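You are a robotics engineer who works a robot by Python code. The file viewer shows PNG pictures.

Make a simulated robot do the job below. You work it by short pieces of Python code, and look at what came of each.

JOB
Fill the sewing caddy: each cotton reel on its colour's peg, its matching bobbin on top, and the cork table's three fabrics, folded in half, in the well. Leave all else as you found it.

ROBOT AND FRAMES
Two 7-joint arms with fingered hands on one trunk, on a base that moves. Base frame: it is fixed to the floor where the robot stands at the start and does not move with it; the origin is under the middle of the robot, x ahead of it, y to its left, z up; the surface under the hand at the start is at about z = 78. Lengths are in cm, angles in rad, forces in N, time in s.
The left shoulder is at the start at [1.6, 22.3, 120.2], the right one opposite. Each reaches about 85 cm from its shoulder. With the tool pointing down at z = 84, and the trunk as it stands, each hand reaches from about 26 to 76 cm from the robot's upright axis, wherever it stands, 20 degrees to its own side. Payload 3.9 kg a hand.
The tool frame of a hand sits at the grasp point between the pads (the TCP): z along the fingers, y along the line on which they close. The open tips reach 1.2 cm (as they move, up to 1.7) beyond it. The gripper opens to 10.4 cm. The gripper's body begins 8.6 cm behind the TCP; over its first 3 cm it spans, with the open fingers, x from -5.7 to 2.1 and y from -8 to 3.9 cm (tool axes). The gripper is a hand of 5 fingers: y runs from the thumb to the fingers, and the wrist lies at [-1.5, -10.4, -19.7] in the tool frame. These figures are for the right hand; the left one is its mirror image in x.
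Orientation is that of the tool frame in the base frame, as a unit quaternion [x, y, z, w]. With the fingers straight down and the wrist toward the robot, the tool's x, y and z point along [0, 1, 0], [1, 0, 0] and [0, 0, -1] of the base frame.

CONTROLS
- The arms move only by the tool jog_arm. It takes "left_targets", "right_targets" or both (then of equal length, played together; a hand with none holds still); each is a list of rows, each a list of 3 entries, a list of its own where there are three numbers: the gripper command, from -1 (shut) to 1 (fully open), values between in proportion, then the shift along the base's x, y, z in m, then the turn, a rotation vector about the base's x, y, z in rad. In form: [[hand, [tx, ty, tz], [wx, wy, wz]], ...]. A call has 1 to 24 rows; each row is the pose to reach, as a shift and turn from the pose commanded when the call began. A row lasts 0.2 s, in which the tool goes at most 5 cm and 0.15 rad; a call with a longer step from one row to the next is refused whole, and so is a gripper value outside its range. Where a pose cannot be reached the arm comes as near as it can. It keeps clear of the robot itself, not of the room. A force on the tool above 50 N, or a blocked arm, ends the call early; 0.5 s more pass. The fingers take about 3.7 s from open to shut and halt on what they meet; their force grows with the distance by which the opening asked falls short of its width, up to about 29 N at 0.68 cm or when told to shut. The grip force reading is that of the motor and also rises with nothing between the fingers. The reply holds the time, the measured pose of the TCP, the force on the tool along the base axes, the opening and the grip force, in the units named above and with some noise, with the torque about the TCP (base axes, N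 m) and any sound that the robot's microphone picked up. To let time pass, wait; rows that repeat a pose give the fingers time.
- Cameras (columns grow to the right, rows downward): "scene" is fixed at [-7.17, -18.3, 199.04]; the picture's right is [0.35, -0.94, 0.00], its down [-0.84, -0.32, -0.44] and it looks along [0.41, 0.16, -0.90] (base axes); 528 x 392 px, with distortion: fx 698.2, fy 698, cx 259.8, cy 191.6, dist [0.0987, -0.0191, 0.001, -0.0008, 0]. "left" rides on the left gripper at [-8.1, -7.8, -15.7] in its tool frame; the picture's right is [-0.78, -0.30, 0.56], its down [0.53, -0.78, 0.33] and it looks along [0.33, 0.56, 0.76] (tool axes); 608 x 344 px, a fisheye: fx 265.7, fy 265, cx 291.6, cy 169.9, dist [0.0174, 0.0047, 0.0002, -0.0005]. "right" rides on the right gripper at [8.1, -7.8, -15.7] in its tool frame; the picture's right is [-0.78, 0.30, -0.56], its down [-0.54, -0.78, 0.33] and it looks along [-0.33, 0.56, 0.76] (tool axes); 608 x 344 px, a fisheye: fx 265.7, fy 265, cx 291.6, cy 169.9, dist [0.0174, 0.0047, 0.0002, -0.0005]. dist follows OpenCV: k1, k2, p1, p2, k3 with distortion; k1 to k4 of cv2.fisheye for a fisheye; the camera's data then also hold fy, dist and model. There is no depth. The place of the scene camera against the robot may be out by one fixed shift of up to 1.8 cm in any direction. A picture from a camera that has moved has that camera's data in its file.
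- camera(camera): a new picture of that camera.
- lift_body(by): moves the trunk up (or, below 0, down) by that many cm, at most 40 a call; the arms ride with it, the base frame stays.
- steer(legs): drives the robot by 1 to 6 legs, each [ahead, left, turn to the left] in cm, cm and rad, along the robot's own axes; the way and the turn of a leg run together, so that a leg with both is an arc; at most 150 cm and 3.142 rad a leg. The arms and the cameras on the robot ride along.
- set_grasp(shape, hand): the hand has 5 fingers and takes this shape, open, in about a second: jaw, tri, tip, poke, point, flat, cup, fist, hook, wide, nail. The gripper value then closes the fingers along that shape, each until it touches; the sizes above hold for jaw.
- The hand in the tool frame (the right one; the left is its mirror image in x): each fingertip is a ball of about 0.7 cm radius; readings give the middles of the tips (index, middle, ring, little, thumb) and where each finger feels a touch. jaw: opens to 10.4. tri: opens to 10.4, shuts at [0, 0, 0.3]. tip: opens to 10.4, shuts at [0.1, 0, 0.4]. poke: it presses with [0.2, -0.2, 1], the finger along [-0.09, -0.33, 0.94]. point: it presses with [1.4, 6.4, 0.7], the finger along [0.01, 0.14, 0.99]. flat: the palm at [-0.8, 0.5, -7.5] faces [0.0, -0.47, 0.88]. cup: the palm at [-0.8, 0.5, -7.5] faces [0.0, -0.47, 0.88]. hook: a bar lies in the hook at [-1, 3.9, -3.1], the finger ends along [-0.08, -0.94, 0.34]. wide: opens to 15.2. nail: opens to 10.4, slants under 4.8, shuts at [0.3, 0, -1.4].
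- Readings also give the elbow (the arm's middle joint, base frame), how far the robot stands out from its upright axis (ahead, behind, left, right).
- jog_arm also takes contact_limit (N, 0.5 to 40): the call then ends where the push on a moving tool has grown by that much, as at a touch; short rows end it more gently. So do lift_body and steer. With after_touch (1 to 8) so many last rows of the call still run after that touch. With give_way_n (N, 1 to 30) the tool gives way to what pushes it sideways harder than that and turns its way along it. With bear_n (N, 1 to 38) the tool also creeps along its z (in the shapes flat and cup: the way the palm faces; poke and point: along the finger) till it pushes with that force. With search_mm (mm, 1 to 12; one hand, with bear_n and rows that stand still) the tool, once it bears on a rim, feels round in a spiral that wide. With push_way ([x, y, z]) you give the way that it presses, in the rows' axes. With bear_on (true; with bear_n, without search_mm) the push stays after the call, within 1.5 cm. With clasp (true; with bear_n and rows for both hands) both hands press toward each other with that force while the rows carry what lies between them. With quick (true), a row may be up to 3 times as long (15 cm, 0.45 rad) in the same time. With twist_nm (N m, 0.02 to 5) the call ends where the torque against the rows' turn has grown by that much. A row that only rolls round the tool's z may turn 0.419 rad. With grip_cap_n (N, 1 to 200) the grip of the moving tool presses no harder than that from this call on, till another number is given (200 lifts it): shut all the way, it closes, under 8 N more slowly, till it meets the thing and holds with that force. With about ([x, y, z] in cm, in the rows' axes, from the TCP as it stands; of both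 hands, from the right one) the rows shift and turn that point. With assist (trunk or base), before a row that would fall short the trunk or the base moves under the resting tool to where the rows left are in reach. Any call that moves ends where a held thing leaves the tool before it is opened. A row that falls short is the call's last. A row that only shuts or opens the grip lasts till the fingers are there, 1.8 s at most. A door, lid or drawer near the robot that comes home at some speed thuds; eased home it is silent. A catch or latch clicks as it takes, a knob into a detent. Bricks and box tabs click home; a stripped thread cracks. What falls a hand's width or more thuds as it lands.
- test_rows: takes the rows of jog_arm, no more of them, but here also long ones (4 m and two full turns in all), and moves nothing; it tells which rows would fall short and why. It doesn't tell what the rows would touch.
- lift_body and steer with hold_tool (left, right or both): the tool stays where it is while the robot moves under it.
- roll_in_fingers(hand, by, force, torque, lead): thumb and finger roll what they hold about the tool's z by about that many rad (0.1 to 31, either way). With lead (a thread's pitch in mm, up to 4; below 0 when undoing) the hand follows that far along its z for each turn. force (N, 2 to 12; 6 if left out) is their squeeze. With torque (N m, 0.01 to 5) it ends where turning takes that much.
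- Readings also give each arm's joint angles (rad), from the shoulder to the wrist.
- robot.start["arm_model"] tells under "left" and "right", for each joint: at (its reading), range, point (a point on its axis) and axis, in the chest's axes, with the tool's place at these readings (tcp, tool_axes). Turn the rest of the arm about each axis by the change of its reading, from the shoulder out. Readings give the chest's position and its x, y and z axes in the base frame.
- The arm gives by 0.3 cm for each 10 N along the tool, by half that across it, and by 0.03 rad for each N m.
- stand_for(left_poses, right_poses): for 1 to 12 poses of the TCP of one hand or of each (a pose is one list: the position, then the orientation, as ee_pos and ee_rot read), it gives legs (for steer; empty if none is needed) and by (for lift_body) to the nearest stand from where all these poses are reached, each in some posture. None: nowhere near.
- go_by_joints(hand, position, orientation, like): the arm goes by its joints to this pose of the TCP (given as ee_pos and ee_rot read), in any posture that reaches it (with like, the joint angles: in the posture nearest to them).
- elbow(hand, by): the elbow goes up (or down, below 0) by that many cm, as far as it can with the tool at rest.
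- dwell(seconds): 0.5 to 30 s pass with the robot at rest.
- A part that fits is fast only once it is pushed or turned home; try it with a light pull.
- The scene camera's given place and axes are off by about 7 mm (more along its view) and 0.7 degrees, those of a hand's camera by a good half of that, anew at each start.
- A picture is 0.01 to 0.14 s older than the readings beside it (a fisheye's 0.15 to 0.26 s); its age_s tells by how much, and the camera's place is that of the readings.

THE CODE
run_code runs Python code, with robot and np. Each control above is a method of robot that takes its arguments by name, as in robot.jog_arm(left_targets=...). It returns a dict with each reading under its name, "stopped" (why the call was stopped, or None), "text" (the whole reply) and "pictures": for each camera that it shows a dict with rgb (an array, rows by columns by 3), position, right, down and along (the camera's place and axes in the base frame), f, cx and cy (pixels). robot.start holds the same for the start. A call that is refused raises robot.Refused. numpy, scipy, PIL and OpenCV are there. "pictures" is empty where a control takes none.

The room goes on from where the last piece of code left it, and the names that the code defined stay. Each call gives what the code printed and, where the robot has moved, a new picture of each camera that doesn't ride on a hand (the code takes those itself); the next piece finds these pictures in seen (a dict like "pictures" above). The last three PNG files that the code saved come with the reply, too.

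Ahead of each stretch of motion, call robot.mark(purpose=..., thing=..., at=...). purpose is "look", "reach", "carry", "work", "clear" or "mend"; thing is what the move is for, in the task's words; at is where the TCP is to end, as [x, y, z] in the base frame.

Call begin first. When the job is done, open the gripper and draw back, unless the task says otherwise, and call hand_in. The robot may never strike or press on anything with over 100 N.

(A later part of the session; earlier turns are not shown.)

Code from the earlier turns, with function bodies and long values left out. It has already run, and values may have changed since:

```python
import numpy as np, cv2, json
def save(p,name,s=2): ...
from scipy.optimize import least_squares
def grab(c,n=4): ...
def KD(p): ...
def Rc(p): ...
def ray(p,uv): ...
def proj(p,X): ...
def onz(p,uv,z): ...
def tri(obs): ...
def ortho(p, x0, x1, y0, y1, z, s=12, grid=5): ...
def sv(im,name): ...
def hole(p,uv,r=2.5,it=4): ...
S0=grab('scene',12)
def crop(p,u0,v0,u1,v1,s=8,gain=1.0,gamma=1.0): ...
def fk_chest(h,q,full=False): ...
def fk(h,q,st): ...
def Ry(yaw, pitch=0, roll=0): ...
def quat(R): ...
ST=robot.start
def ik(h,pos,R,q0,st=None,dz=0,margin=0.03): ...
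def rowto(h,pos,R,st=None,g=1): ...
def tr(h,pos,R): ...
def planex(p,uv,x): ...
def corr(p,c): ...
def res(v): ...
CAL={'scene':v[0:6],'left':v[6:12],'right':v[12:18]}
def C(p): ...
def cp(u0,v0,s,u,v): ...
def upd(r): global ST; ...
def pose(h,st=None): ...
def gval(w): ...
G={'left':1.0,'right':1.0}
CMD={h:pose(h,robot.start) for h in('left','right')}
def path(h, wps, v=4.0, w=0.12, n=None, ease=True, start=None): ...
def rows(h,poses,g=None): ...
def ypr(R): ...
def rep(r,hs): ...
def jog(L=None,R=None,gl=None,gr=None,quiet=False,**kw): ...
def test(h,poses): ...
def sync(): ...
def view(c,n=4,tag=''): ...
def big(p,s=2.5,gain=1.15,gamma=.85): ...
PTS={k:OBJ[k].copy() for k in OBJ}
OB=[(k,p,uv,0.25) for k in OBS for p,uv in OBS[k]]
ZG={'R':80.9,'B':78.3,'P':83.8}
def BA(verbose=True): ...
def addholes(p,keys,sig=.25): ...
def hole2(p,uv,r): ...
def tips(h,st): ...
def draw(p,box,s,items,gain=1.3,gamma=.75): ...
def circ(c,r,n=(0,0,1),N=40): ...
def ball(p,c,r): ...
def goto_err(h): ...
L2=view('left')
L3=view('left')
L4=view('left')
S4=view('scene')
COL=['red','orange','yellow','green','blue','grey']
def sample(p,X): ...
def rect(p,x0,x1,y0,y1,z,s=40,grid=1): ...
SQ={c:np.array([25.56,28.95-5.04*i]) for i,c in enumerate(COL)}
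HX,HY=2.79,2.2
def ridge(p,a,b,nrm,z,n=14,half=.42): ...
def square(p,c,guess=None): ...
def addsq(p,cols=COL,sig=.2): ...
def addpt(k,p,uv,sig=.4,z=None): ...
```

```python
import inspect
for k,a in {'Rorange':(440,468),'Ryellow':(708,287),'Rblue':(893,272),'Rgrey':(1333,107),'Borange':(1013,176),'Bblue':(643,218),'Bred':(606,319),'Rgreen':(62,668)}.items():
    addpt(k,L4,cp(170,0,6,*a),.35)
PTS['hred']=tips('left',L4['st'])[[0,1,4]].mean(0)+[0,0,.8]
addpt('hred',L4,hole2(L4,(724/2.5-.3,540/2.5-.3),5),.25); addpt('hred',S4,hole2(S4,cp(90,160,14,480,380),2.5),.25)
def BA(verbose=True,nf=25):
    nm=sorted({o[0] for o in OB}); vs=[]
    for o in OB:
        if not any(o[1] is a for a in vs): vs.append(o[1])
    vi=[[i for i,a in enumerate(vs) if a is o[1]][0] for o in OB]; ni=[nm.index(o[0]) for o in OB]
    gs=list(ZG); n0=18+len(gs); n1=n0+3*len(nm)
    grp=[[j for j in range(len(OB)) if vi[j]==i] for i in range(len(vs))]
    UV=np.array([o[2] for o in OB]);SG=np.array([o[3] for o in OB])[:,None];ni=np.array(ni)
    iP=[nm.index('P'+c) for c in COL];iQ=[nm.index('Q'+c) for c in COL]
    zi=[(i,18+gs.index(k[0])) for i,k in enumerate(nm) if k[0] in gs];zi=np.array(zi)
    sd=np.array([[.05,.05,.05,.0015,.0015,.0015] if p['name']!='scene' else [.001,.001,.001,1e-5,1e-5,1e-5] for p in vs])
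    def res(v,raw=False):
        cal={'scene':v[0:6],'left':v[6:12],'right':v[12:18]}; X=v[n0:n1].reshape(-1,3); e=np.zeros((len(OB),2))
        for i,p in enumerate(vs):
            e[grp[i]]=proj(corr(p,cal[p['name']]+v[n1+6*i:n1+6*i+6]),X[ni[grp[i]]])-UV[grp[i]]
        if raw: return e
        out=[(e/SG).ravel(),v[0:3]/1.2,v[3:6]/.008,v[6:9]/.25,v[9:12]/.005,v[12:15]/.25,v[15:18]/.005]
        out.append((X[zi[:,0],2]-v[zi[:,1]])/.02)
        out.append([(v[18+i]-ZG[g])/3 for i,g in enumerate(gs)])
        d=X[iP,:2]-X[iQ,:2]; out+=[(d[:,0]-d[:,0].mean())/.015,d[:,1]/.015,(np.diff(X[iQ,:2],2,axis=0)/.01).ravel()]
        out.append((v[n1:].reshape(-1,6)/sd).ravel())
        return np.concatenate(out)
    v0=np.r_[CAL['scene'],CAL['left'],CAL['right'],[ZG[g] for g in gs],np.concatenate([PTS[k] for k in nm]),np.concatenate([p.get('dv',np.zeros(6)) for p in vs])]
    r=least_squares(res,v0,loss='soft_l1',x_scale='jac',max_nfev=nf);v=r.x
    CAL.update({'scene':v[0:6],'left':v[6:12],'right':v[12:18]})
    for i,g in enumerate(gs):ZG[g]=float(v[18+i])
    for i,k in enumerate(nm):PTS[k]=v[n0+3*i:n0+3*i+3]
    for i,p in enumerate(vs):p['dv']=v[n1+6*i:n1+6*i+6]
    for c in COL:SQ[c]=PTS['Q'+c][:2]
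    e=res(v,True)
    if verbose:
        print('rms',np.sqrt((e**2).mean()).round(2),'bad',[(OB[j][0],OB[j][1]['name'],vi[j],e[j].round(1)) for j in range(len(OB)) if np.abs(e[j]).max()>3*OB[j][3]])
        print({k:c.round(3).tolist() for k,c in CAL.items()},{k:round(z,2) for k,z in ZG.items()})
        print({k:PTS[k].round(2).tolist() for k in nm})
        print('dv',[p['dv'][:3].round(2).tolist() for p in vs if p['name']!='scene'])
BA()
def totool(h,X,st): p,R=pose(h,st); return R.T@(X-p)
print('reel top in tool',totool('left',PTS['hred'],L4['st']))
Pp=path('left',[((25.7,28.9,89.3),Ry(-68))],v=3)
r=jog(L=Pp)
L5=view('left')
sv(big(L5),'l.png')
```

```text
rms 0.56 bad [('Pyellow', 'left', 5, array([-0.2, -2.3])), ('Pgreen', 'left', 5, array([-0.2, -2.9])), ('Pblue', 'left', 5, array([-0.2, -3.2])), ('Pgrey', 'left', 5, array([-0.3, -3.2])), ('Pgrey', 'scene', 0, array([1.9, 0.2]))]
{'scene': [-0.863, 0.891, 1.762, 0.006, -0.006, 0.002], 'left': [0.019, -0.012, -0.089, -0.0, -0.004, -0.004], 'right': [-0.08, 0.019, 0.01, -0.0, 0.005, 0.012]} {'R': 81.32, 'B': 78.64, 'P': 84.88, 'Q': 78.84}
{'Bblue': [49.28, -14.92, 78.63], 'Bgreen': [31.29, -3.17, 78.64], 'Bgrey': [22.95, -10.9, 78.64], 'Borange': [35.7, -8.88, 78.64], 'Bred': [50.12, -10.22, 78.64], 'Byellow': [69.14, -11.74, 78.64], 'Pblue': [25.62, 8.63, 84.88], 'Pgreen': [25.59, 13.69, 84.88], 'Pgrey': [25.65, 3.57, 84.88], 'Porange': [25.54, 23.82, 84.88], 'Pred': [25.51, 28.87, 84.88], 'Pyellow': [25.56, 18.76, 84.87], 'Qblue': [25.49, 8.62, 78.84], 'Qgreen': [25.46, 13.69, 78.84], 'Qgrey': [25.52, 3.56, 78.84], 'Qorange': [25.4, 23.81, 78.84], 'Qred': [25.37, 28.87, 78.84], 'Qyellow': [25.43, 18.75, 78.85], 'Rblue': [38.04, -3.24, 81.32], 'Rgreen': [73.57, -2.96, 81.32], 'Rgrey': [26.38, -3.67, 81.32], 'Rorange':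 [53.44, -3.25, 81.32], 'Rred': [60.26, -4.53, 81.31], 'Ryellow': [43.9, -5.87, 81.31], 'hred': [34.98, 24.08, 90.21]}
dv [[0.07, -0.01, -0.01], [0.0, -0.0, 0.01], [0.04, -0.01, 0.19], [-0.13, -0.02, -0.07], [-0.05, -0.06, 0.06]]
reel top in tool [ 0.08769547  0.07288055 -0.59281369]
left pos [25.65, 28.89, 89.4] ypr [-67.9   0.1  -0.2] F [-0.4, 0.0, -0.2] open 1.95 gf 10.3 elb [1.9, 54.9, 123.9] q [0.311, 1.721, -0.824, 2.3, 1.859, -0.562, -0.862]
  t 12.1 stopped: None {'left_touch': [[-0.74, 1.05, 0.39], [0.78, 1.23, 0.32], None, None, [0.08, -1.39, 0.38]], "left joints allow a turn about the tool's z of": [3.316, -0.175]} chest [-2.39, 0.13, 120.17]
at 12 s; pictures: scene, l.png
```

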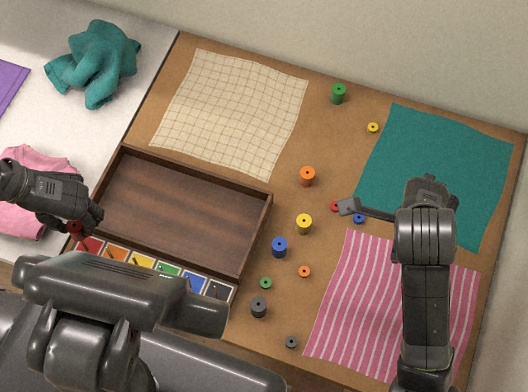

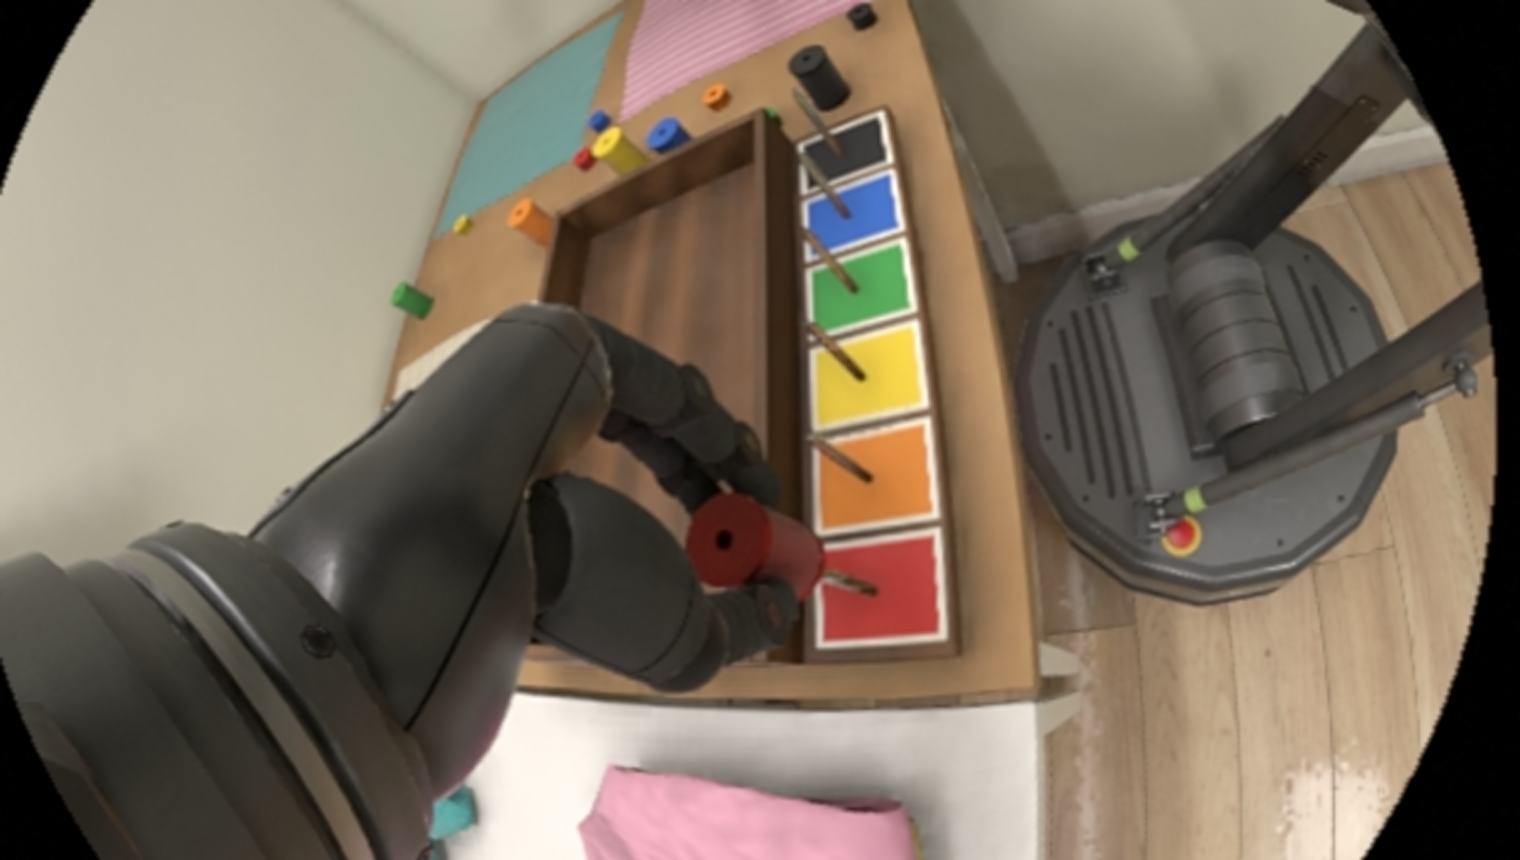

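```python
addsq(L5)
it=[]
for c in COL: it+=[(circ(PTS['P'+c],.24),(0,255,255)),(circ(np.r_[PTS['P'+c][:2],ZG['Q']],.24),(0,255,255))]
sv(draw(L5,(300,20,390,150),9,it,1,1),'a.png');sv(draw(L5,(265,120,390,265),9,it,1.2,.8),'b.png')
```

```text
red [25.41 28.83] [5.56 4.39]; orange [25.44 23.78] [5.57 4.36]; yellow [25.47 18.67] [5.57 4.33]; green [25.5 13.6] [5.56 4.3 ]; blue [25.52  8.53] [5.53 4.31]; grey [25.54  3.46] [5.56 4.35];
at 12 s; pictures: a.png, b.png
```

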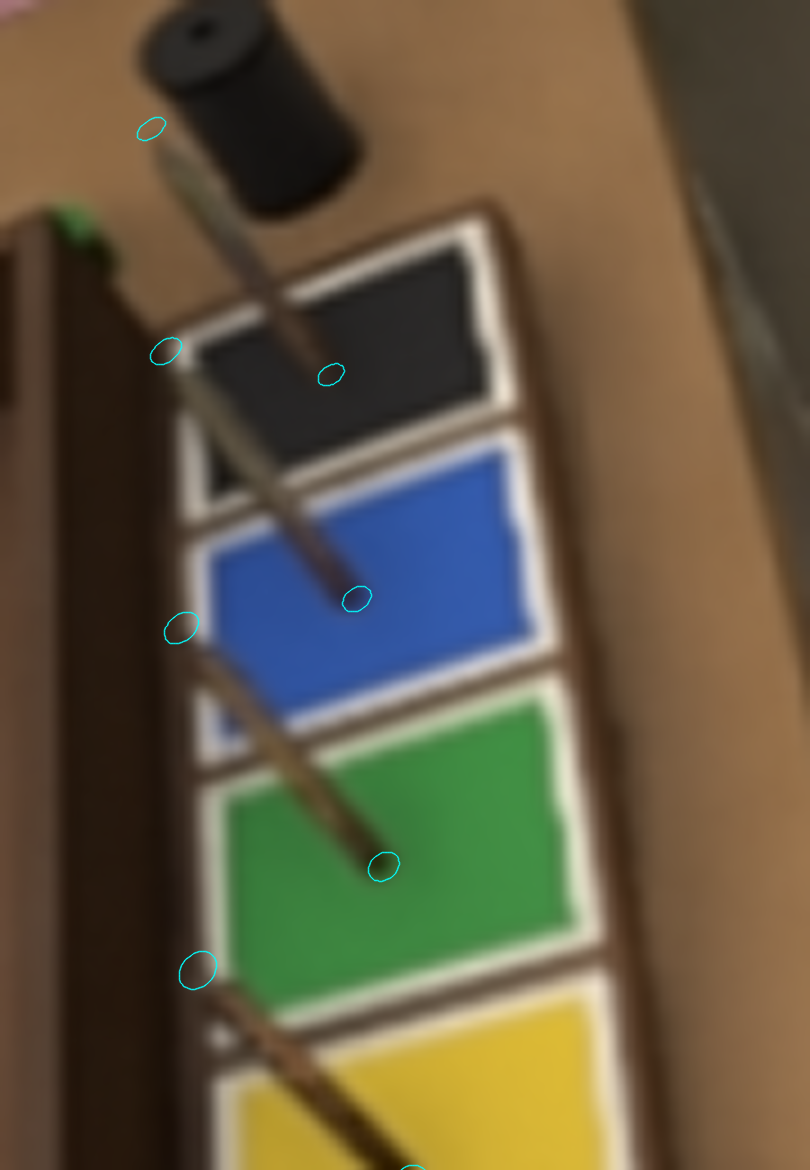

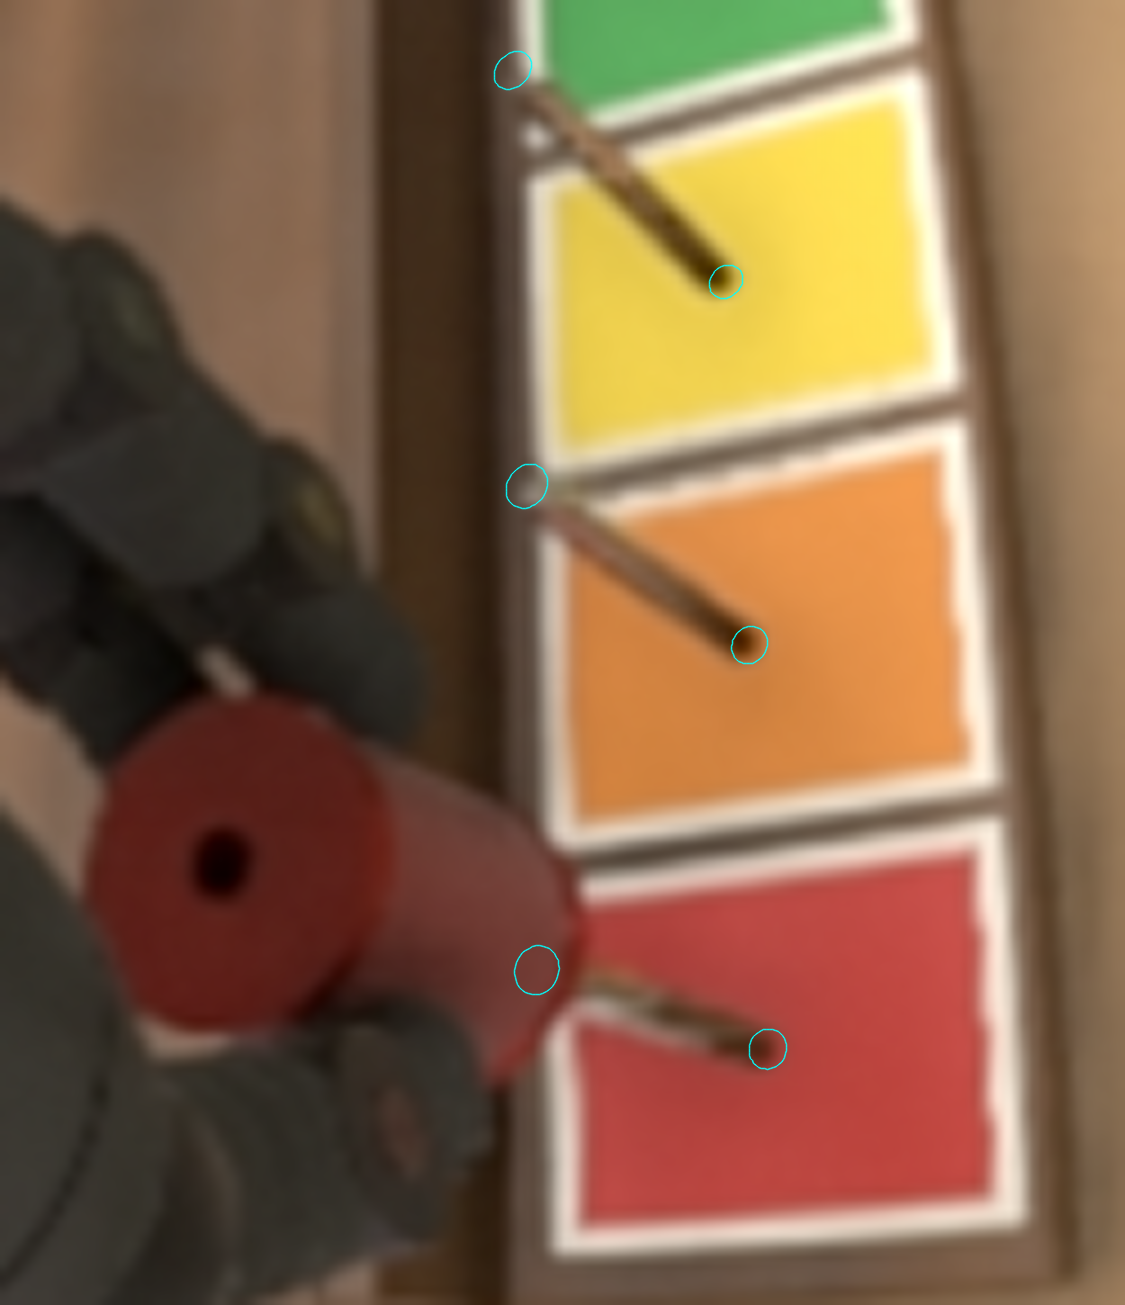

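```python
for c,a in zip(COL[:3],[(764,1049),(741,642),(717,279)]): addpt('f'+c,L5,cp(265,120,9,*a),.35,z=ZG['Q'])
for c,a in zip(COL[:3],[(361,1082),(348,664),(310,262)]): addpt('f'+c,L4,cp(395,145,8,*a),.35,z=ZG['Q'])
for c,a in zip(COL[3:5],[(377,861),(348,592)]): addpt('f'+c,L5,cp(300,20,9,*a),.4,z=ZG['Q'])
for c,a in zip(COL[3:5],[(289,1018),(220,682)]): addpt('f'+c,L4,cp(395,20,9,*a),.4,z=ZG['Q'])
for c,a in zip(COL[1:3],[(548,503),(535,96)]): addpt('P'+c,L5,cp(265,120,9,*a),.7)
for c,a in zip(COL[3:],[(198,655),(185,378),(170,152)]): addpt('P'+c,L5,cp(300,20,9,*a),.7)
addpt('Rgrey',L5,cp(300,20,9,202,33),.35)
def BA(verbose=True,nf=30):
    nm=sorted({o[0] for o in OB}); vs=[]
    for o in OB:
        if not any(o[1] is a for a in vs): vs.append(o[1])
    vi=[[i for i,a in enumerate(vs) if a is o[1]][0] for o in OB]; ni=[nm.index(o[0]) for o in OB]
    gs=list(ZG); n0=18+len(gs); n1=n0+3*len(nm)
    grp=[[j for j in range(len(OB)) if vi[j]==i] for i in range(len(vs))]
    UV=np.array([o[2] for o in OB]);SG=np.array([o[3] for o in OB])[:,None];ni=np.array(ni)
    iP=[nm.index('P'+c) for c in COL];iQ=[nm.index('Q'+c) for c in COL];iF=[nm.index('f'+c) for c in COL[:5]]
    zi=[(i,18+gs.index(k[0])) for i,k in enumerate(nm) if k[0] in gs];zi=np.array(zi)
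    sd=np.array([[.05,.05,.05,.0015,.0015,.0015] if p['name']!='scene' else [.001,.001,.001,1e-5,1e-5,1e-5] for p in vs])
    W=np.ones((len(OB),1))
    def res(v,raw=False):
        cal={'scene':v[0:6],'left':v[6:12],'right':v[12:18]}; X=v[n0:n1].reshape(-1,3); e=np.zeros((len(OB),2))
        for i,p in enumerate(vs):
            e[grp[i]]=proj(corr(p,cal[p['name']]+v[n1+6*i:n1+6*i+6]),X[ni[grp[i]]])-UV[grp[i]]
        if raw: return e
        out=[(W*e/SG).ravel(),v[0:3]/1.2,v[3:6]/.008,v[6:9]/.25,v[9:12]/.005,v[12:15]/.25,v[15:18]/.005]
        out.append((X[zi[:,0],2]-v[zi[:,1]])/.02)
        out.append([(v[18+i]-ZG[g])/3 for i,g in enumerate(gs)])
        d=X[iP,:2]-X[iQ,:2]; out+=[(d[:,0]-d[:,0].mean())/.01,d[:,1]/.01,(np.diff(X[iQ,:2],2,axis=0)/.01).ravel(),((X[iF,:2]-X[iP[:5],:2])/.01).ravel(),(X[iF,2]-X[iQ[:5],2])/.05]
        out.append((v[n1:].reshape(-1,6)/sd).ravel())
        return np.concatenate(out)
    v=np.r_[CAL['scene'],CAL['left'],CAL['right'],[ZG[g] for g in gs],np.concatenate([PTS[k] for k in nm]),np.concatenate([p.get('dv',np.zeros(6)) for p in vs])]
    for it in range(4):
        r0=res(v); J=np.zeros((len(r0),len(v)))
        for j in range(len(v)):
            w=v.copy();w[j]+=1e-5;J[:,j]=(res(w)-r0)/1e-5
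        v=v-np.linalg.solve(J.T@J+1e-6*np.eye(len(v)),J.T@r0)
        W[:]=1/np.sqrt(1+((res(v,True)/SG)**2).sum(1,keepdims=True)/6)
    cov=np.sqrt(np.diag(np.linalg.inv(J.T@J+1e-6*np.eye(len(v)))))
    CAL.update({'scene':v[0:6],'left':v[6:12],'right':v[12:18]})
    for i,g in enumerate(gs):ZG[g]=float(v[18+i])
    for i,k in enumerate(nm):PTS[k]=v[n0+3*i:n0+3*i+3]
    for i,p in enumerate(vs):p['dv']=v[n1+6*i:n1+6*i+6]
    for c in COL:SQ[c]=PTS['Q'+c][:2]
    e=res(v,True)
    if verbose:
        print('rms',np.sqrt((e**2).mean()).round(2),'bad',[(OB[j][0],OB[j][1]['name'],vi[j],e[j].round(1)) for j in range(len(OB)) if np.abs(e[j]).max()>3*OB[j][3]])
        print({k:c.round(3).tolist() for k,c in CAL.items()},{k:round(z,2) for k,z in ZG.items()},'sd',cov[6:22].round(3))
        print({k:PTS[k].round(2).tolist() for k in nm if k[0] not in 'fQ'})
        print('dv',[p['dv'][:3].round(2).tolist() for p in vs if p['name']!='scene'])
BA()
print('reel top in tool',totool('left',PTS['hred'],L4['st']))
```

```text
rms 0.2 bad []
{'scene': [-0.916, 0.299, 1.499, -0.0, -0.006, 0.001], 'left': [0.033, 0.063, -0.129, -0.001, -0.0, -0.004], 'right': [-0.081, -0.005, -0.064, -0.002, 0.003, 0.008]} {'R': 81.31, 'B': 78.66, 'P': 84.56, 'Q': 79.17} sd [0.127 0.105 0.148 0.002 0.002 0.002 0.158 0.137 0.161 0.002 0.003 0.003
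 0.186 0.188 0.19  0.194]
{'Bblue': [49.11, -14.9, 78.65], 'Bgreen': [31.1, -3.16, 78.66], 'Bgrey': [22.76, -10.91, 78.66], 'Borange': [35.52, -8.87, 78.66], 'Bred': [49.94, -10.2, 78.66], 'Byellow': [68.9, -11.7, 78.66], 'Pblue': [25.48, 8.96, 84.56], 'Pgreen': [25.46, 13.97, 84.56], 'Pgrey': [25.51, 3.96, 84.56], 'Porange': [25.41, 23.99, 84.56], 'Pred': [25.38, 28.99, 84.56], 'Pyellow': [25.43, 18.98, 84.55], 'Rblue': [37.87, -3.22, 81.31], 'Rgreen': [73.32, -2.92, 81.31], 'Rgrey': [26.2, -3.65, 81.31], 'Rorange': [53.27, -3.22, 81.31], 'Rred': [60.08, -4.51, 81.31], 'Ryellow': [43.72, -5.84, 81.31], 'hred': [34.87, 24.2, 90.16]}
dv [[0.03, 0.02, -0.0], [-0.0, -0.0, -0.0], [0.06, -0.01, 0.14], [-0.08, -0.02, -0.11], [0.01, 0.01, -0.02], [-0.02, -0.01, -0.01]]
reel top in tool [ 0.03973226 -0.08307097 -0.53574924]
at 12 s; pictures: none, as the robot has not moved
```

```python
def CV(p): return corr(p,CAL[p['name']]+p.get('dv',np.zeros(6)))
def camtool(h,p):
    # camera expressed in tool frame
    q=C(p); pos,R=pose(h,p['st']); m=1 if h=='right' else -1
    return q
def held(h,p,ztop,r=5.5,guess=(0,-.1)):
    pos,R=pose(h,p['st']); q=C(p); X=pos+R@np.array([guess[0],guess[1],ztop]); uv=hole2(p,proj(q,X)[0],r)
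    d=R.T@ray(q,uv)[0]; o=R.T@(q['position']-pos); t=(ztop-o[2])/d[2]; return o+t*d,uv
for p in(L2,L3,L4,L5): print(held('left',p,-.42), totool('left',p['position'],p['st']).round(3))
def cyl(h,p,top,tilt=(0,0),H=3.75,r=1.4,col=(0,255,0)):
    pos,R=pose(h,p['st']); ax=R@np.array([tilt[0],tilt[1],1.]);ax/=np.linalg.norm(ax);c=pos+R@top
    return [(circ(c,r,ax),col),(circ(c+H*ax,r,ax),col)]
ims=[draw(p,(262,185,342,250),9,cyl('left',p,held('left',p,-.42)[0]),1.5,.7) for p in(L2,L3,L4,L5)]
sv(np.vstack([np.hstack(ims[:2]),np.hstack(ims[2:])]),'a.png')
```

```text
(array([-0.05070405,  0.21799858, -0.42      ]), array([289.92193075, 212.3495474 ])) [ -8.105  -7.826 -15.749]
(array([ 0.0811079 ,  0.05584879, -0.42      ]), array([289.06133432, 215.28198942])) [ -8.134  -7.803 -15.745]
(array([ 0.09420944, -0.00896649, -0.42      ]), array([288.82972296, 216.10479472])) [ -8.117  -7.832 -15.759]
(array([ 0.05679124,  0.01728191, -0.42      ]), array([289.23656788, 215.50310702])) [ -8.089  -7.835 -15.765]
at 12 s; pictures: a.png
```

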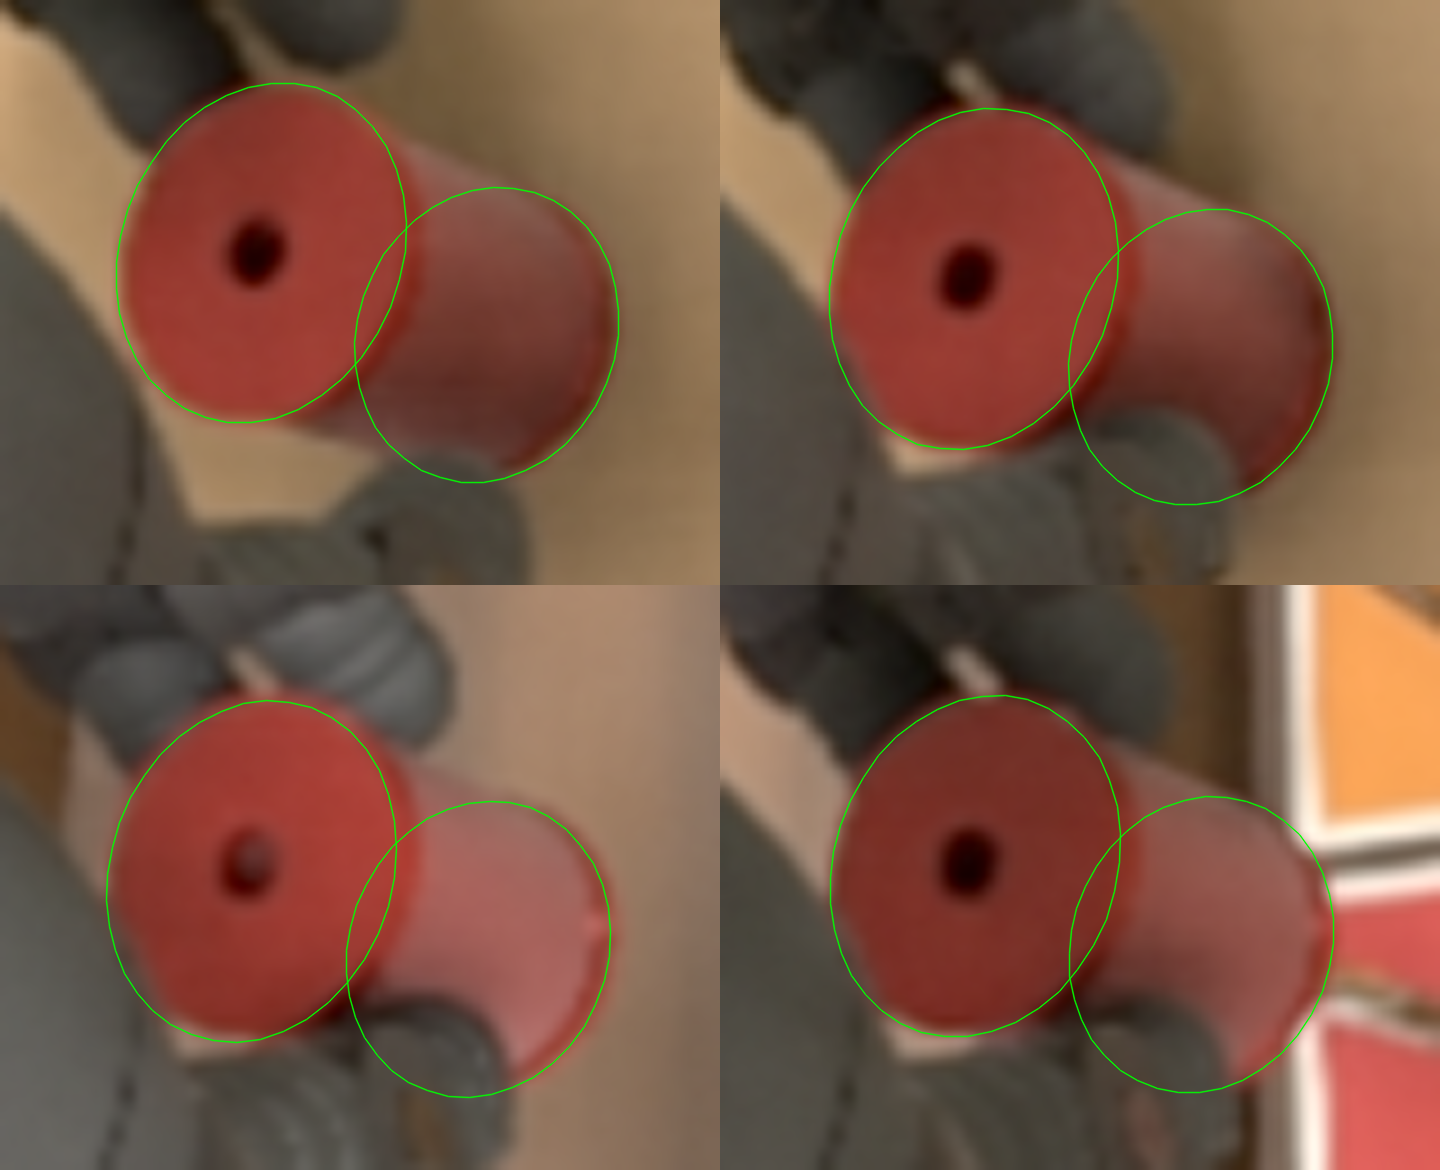

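```python
def lower(h,xy,R,zs,limit=3,**kw):
    b=goto_err(h); Pp=[(np.array([xy[0]+b[0],xy[1]+b[1],z+b[2]]),R) for z in zs]
    return jog(**{'L' if h=='left' else 'R':Pp},contact_limit=limit,**kw)
R_=Ry(-68); xy=(PTS['Pred']-R_@np.array([.04,-.04,0]))[:2]
r=lower('left',xy,R_,[88.8,88.3,87.9,87.5,87.0,86.2,85.2,84.2,83.3,82.7])
print(r.get('left_touch'))
L6=view('left')
sv(draw(L6,(230,130,420,290),6,cyl('left',L6,held('left',L6,-.42)[0]),1.3,.75),'a.png');print(held('left',L6,-.42))
```

```text
left pos [25.31, 28.93, 82.69] ypr [-67.9   0.2   0.1] F [0.3, 0.2, -0.2] open 1.86 gf 10.1 elb [3.1, 55.1, 119.1] q [0.222, 1.58, -0.901, 2.199, 1.691, -0.482, -0.869]
  t 15.2 stopped: None {'left_touch': [[-0.61, 1.0, 0.38], [0.81, 1.17, 0.32], None, None, [0.05, -1.41, 0.27]], "left joints allow a turn about the tool's z of": [3.665, -0.175]} chest [-2.39, 0.14, 120.17]
[[-0.61, 1.0, 0.38], [0.81, 1.17, 0.32], None, None, [0.05, -1.41, 0.27]]
(array([-0.05304769,  0.19992871, -0.42      ]), array([289.72151729, 212.56691269]))
at 15 s; pictures: scene, a.png
```

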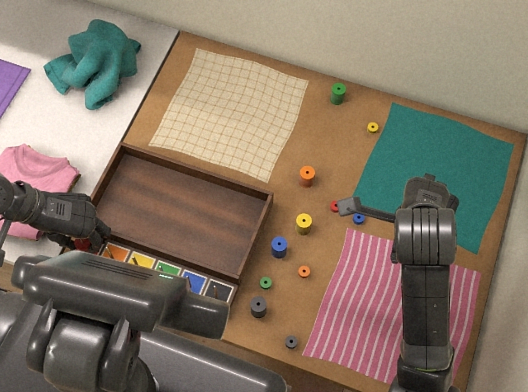

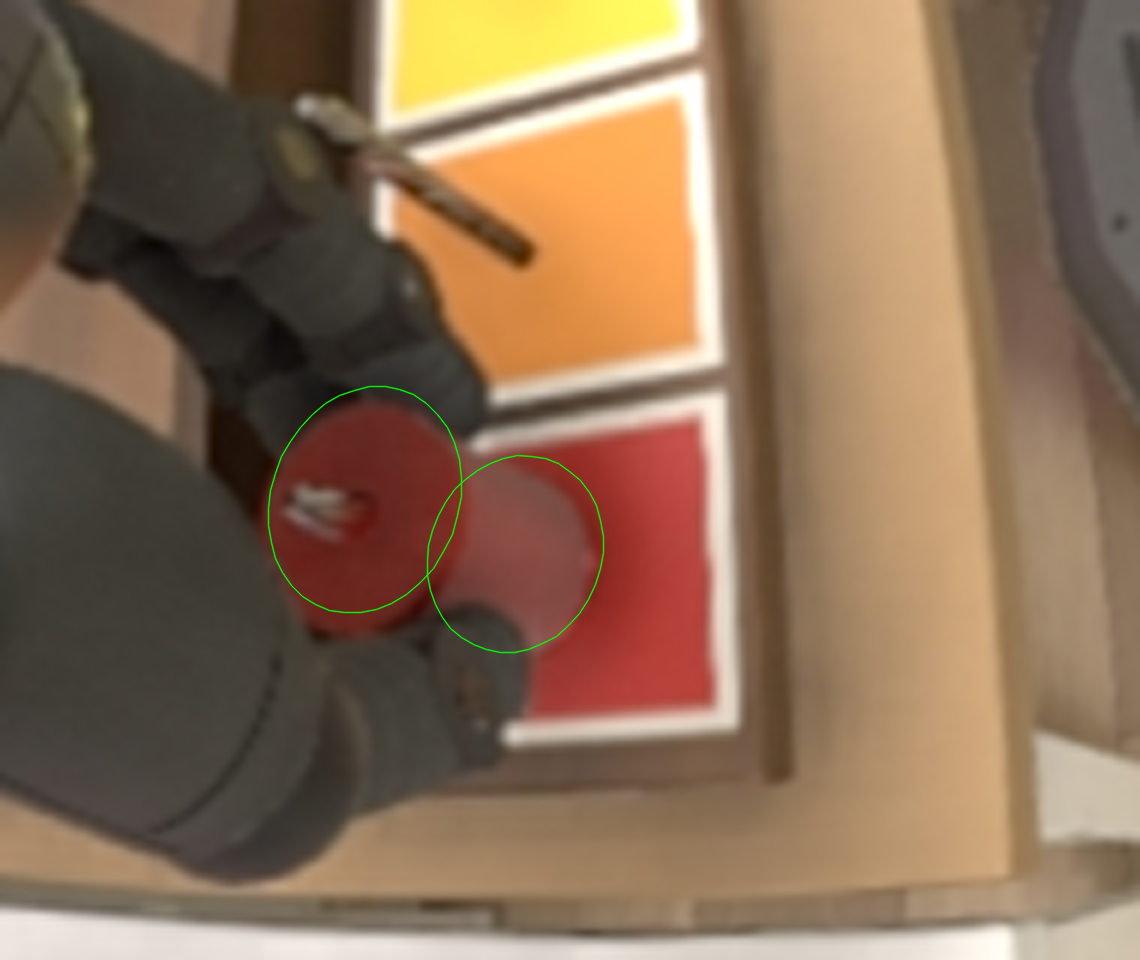

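```python
def release(h,thing,w=3.0,up=None):
    robot.mark(purpose='clear',thing=thing,at=(CMD[h][0]+[0,0,4]).round(1).tolist())
    return jog(**{'L' if h=='left' else 'R':[CMD[h]],'gl' if h=='left' else 'gr':gval(w)})
def J(h,Pp,g=None,**kw):
    return jog(L=Pp,gl=g,**kw) if h=='left' else jog(R=Pp,gr=g,**kw)
def reach(h,thing,tgt,R,mids,w=4.4,w0=None,v=4.2):
    robot.mark(purpose='reach',thing=thing,at=np.round(tgt,1).tolist())
    tgt=np.array(tgt)-[0,0,.1]
    Pp=path(h,mids+[(tgt+[0,0,6],R),(tgt+[0,0,2.5],R)],v=v)+[(tgt+[0,0,1.2],R),(tgt+[0,0,.3],R),(tgt,R)]
    t=test(h,Pp)
    if 'every row' not in t: print(t); return None
    n=len(Pp); g=np.interp(np.arange(n),[2,6],[G[h],gval(w)])
    return J(h,Pp,g)
r=release('left','red cotton reel')
L7=view('left')
p0,R0c=CMD['left']
R_=Ry(-35); tgt=PTS['Rorange']+[0,0,-.42]
r=reach('left','orange cotton reel',tgt,R_,[(p0+[0,0,3.5],R0c),(p0+[4,-3,6.5],Ry(-65))])
L8=view('left')
print(held('left',L8,ST['left_ee_pos'][2]-PTS['Rorange'][2]))
sv(np.hstack([draw(L7,(230,130,380,290),5,[]),draw(L8,(230,130,380,290),5,[(circ(PTS['Rorange'],1.4),(0,255,0))])]),'a.png')
```

```text
left pos [25.31, 28.91, 82.72] ypr [-67.9   0.2   0.1] F [0.1, -0.2, -0.1] open 3.01 gf 0.1 elb [3.1, 55.1, 119.2] q [0.222, 1.58, -0.901, 2.201, 1.689, -0.482, -0.867]
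  t 16.8 stopped: None {'left_mean force': [0.14, -0.11, -0.15], 'right_mean force': [-0.24, -0.43, -0.24], "left joints allow a turn about the tool's z of": [3.665, -0.175]} chest [-2.4, 0.13, 120.17]
left pos [53.17, -3.22, 80.86] ypr [-35.1   0.    0.3] F [0.0, -0.1, -0.1] open 4.37 gf 0.0 elb [25.6, 26.9, 98.3] q [0.82, 0.192, -1.014, 1.375, 0.552, -1.082, 0.328]
  t 21.1 stopped: None {"left joints allow a turn about the tool's z of": [1.396, -1.571]} chest [-2.24, -0.09, 120.24]
(array([ 0.1133263 , -0.12586395, -0.44733626]), array([289.38894174, 217.48411711]))
at 21 s; pictures: scene, a.png
```

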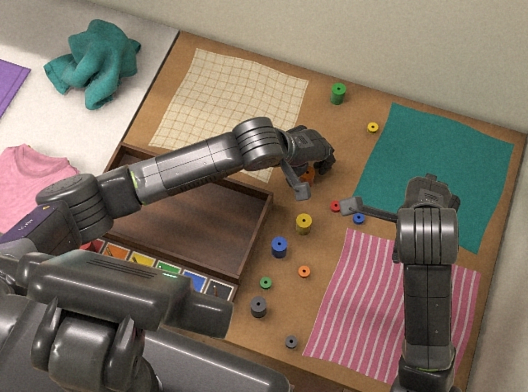

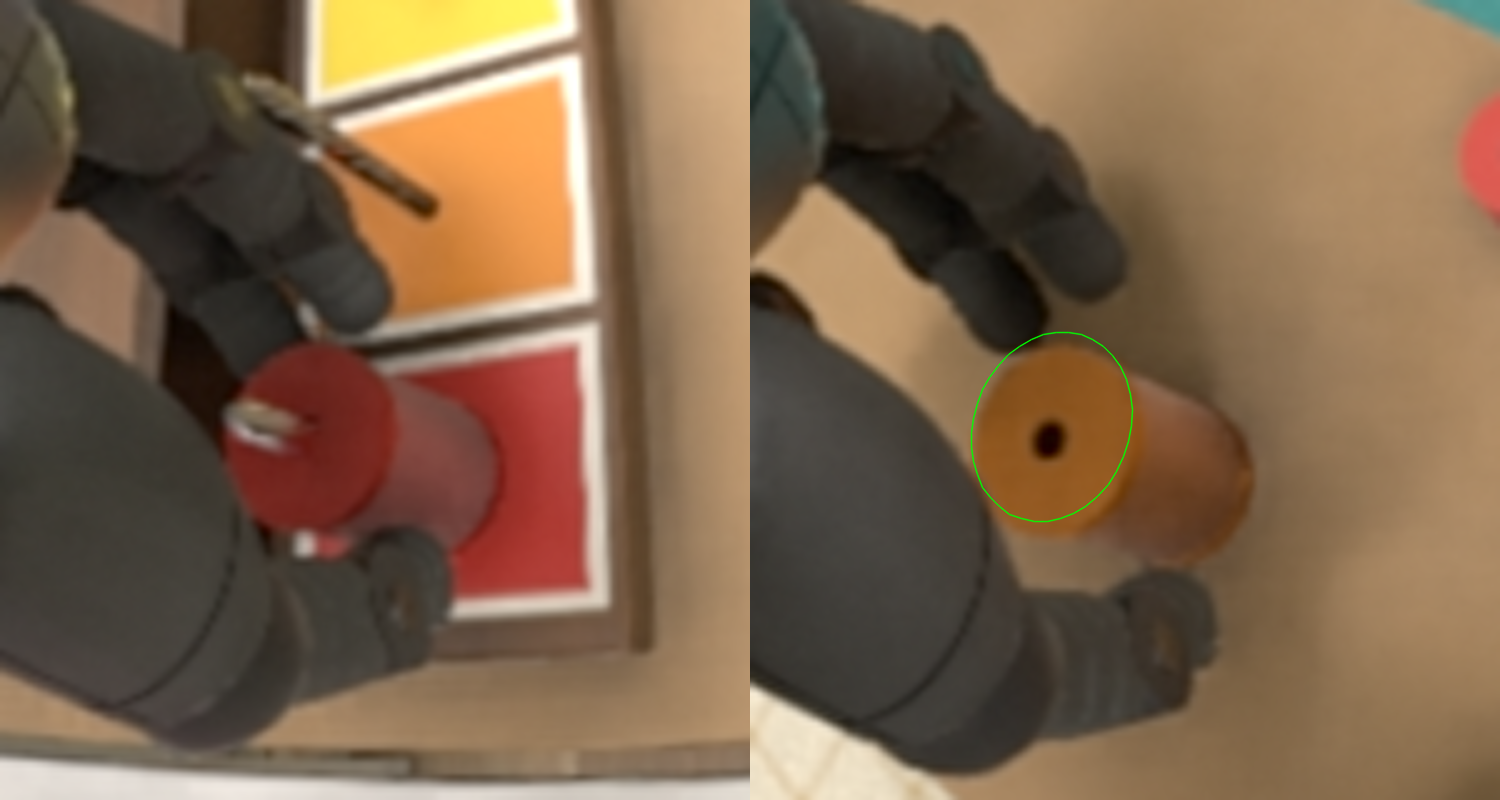

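```python
def grip(h,cap=10):
    r=J(h,[CMD[h]],-1,grip_cap_n=cap,quiet=True)
    for i in range(2):
        if r[h+'_gripper_force']>0.6*cap: break
        r=J(h,[CMD[h]],-1,quiet=True)
    print('grip',r[h+'_opening'],r[h+'_gripper_force'],r.get(h+'_touch'),r[h+'_force']); return r
def carry(h,thing,mids,end,R,seat,v=4.2):
    robot.mark(purpose='carry',thing=thing,at=np.round([end[0],end[1],seat],1).tolist())
    Pp=path(h,mids+[(end,R)],v=v)
    t=test(h,Pp)
    if 'every row' not in t: print(t); return None
    return J(h,Pp)
def pegcheck(h,p,c):
    # peg position as seen in this very picture, from the coloured squares
    d=[]
    for k in COL:
        s=square(p,k)
        if s is not None and abs(COL.index(k)-COL.index(c))<=2: d.append(s[0]-SQ[k]); print(k,(s[0]-SQ[k]).round(2),end=' ')
    print(); return PTS['P'+c]+np.r_[np.mean(d,0) if d else [0,0],0]
r=grip('left');ZT=ST['left_ee_pos'][2]-PTS['Rorange'][2]
p0,R0c=CMD['left'];R_=Ry(-68)
r=carry('left','orange cotton reel',[(p0+[-.3,.3,5],R0c),((46,5,89.3),Ry(-46)),((31,20,89.5),Ry(-65))],np.r_[PTS['Porange'][:2]+[.04,-.03],88.8],R_,82.6)
V=view('left');hl,uv=held('left',V,ZT);print(hl,uv);pg=pegcheck('left',V,'orange');print(pg,pose('left')[0]+pose('left')[1]@hl)
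sv(draw(V,(230,130,400,290),6,cyl('left',V,hl)+[(np.array([PTS['Porange'],np.r_[PTS['Porange'][:2],ZG['Q']]]),(0,255,255))]),'a.png')
```

```text
grip 2.23 7.3 [[-0.49, 0.93, 0.43], [0.76, 1.11, 0.29], None, None, [0.11, -1.5, 0.31]] [-0.1, -0.2, -0.2]
left pos [25.29, 23.97, 88.88] ypr [-67.7  -0.1  -0.1] F [0.1, -0.3, -0.4] open 1.95 gf 9.5 elb [3.49, 55.0, 119.0] q [0.284, 1.56, -0.757, 2.395, 1.478, -0.649, -0.471]
  t 27.0 stopped: None {'left_touch': [[-0.68, 0.87, 0.45], [0.83, 1.05, 0.41], None, None, [0.14, -1.54, 0.31]], "left joints allow a turn about the tool's z of": [3.84, -0.175]} chest [-2.41, 0.11, 120.27]
[ 0.15235577 -0.05956425 -0.45733626] [288.1548731  216.91119598]
orange [-0.06 -0.05] yellow [-0.06 -0.05] green [-0.06 -0.04] 
[25.35192953 23.93761834 84.55548688] [25.40951151 24.0821186  89.33723413]
at 27 s; pictures: scene, a.png
```

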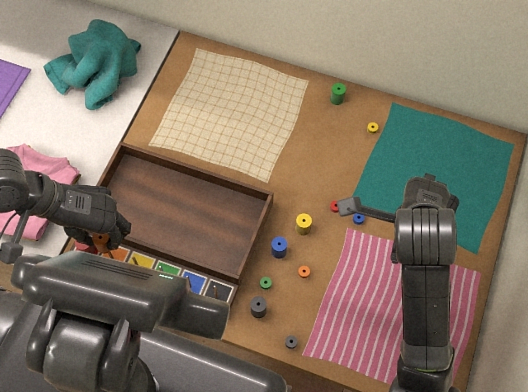

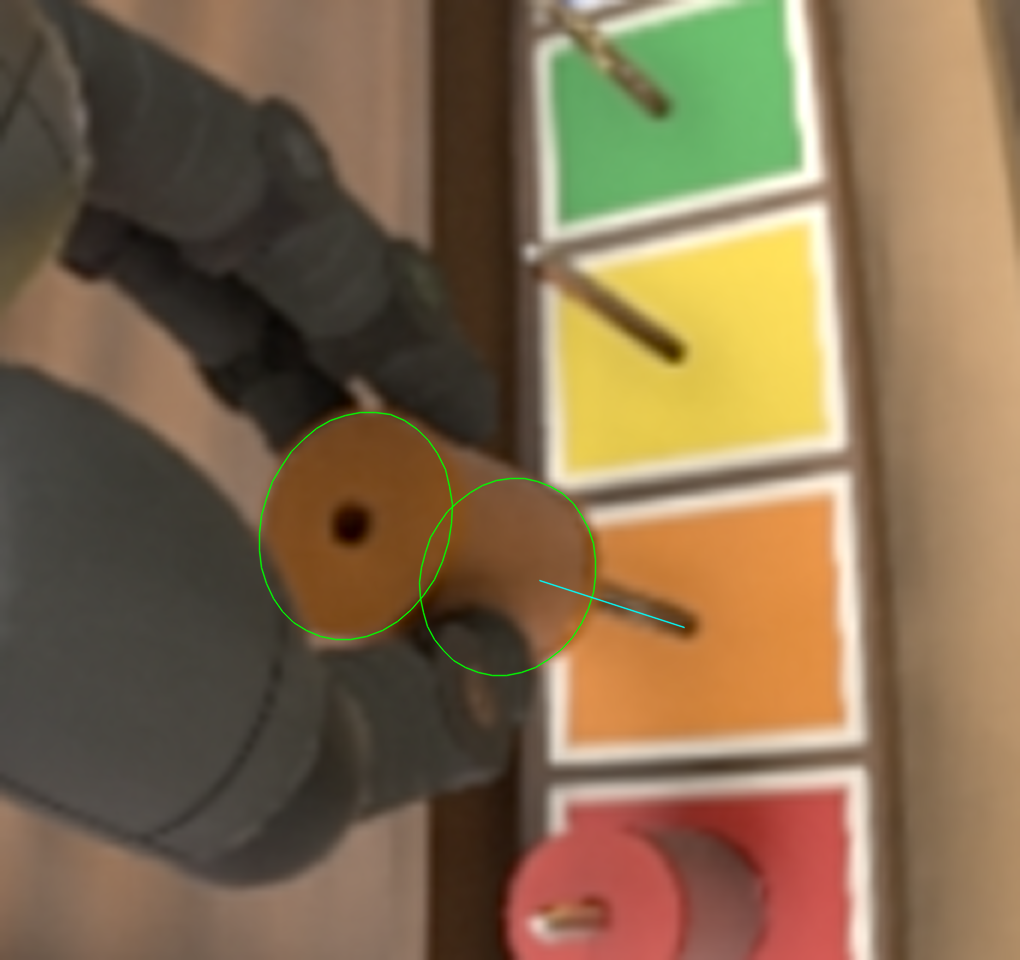

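```python
def putreel(h,pg,hl,R,H=3.75):
    xy=(pg-R@hl)[:2]; off=-(R@hl)[2]+H   # TCP above the bottom face
    zt=ZG['P']+off; zs=ZG['Q']+off+.15
    r=lower(h,xy,R,[zt+.45,zt+.05,zt-.35,zt-.9]+list(np.linspace(zt-1.7,zs+.5,4))+[zs]); print('seat',zs); return r
r=putreel('left',pg,hl*[.8,.8,1],Ry(-68))
V=view('left');sv(draw(V,(230,130,400,290),5,[]),'a.png')
```

```text
left pos [25.34, 23.82, 82.56] ypr [-67.7  -0.2  -0.1] F [0.0, 0.3, -0.3] open 1.83 gf 10.0 elb [4.1, 54.5, 114.3] q [0.204, 1.424, -0.834, 2.279, 1.318, -0.602, -0.494]
  t 30.0 stopped: None {'left_touch': [[-0.72, 0.9, 0.41], [0.81, 1.15, 0.43], None, None, [0.14, -1.54, 0.26]], "left joints allow a turn about the tool's z of": [4.014, -0.175]} chest [-2.4, 0.12, 120.27]
seat 82.6107592453234
at 30 s; pictures: scene, a.png
```

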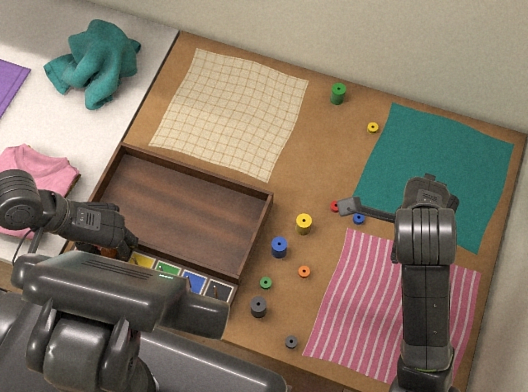

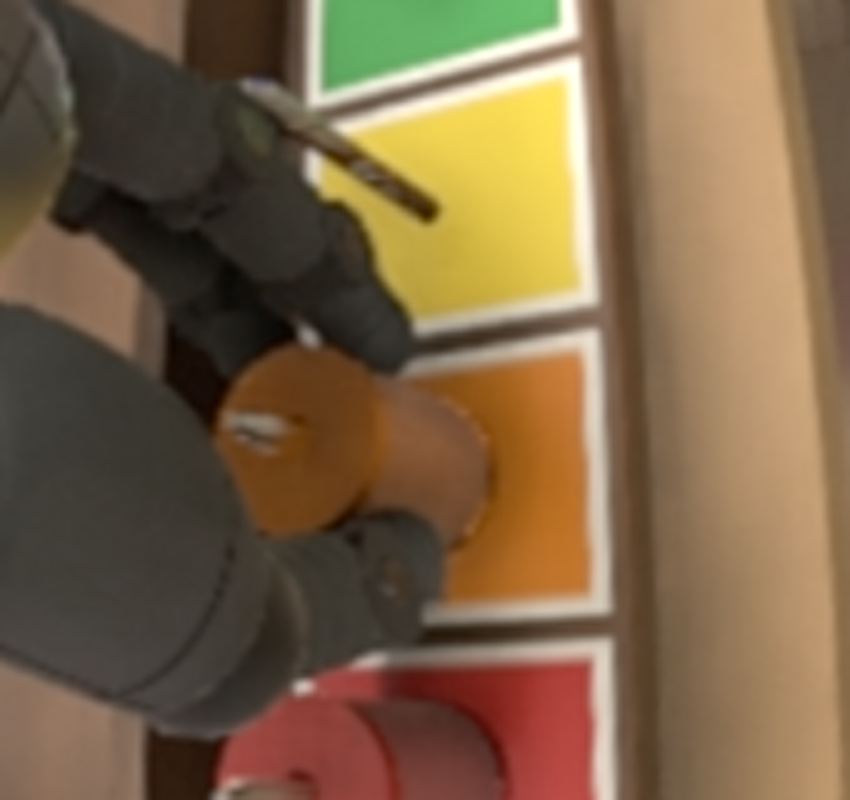

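```python
r=release('left','orange cotton reel')
p0,R0c=CMD['left']
R_=Ry(-55); tgt=PTS['Ryellow']+[0,0,-.42]
r=reach('left','yellow cotton reel',tgt,R_,[(p0+[0,0,3.5],R0c),(p0+[3.5,-3.5,6],Ry(-66)),((40,-1,88.3),R_)])
V=view('left')
print(held('left',V,ST['left_ee_pos'][2]-PTS['Ryellow'][2]))
sv(draw(V,(200,100,450,344),4,[(circ(PTS['Ryellow'],1.4),(0,255,0))]),'a.png')
```

```text
left pos [25.35, 23.8, 82.6] ypr [-67.7  -0.1   0. ] F [-0.1, 0.0, 0.0] open 2.88 gf 0.0 elb [4.1, 54.5, 114.4] q [0.204, 1.424, -0.834, 2.279, 1.316, -0.602, -0.494]
  t 31.6 stopped: None {'left_mean force': [-0.01, 0.02, -0.18], 'right_mean force': [0.13, -0.27, 0.03], "left joints allow a turn about the tool's z of": [4.014, -0.175]} chest [-2.41, 0.11, 120.27]
left pos [43.67, -5.84, 80.84] ypr [-54.8  -0.1  -0.1] F [0.3, 0.1, 0.2] open 4.15 gf 0.0 elb [23.1, 29.1, 96.4] q [0.723, 0.262, -1.059, 1.634, 0.668, -1.122, 0.115]
  t 35.5 stopped: None {"left joints allow a turn about the tool's z of": [2.094, -1.571]} chest [-2.29, -0.09, 120.32]
(array([ 0.05787181, -0.11604598, -0.46705131]), array([289.65459327, 216.95472367]))
at 36 s; pictures: scene, a.png
```

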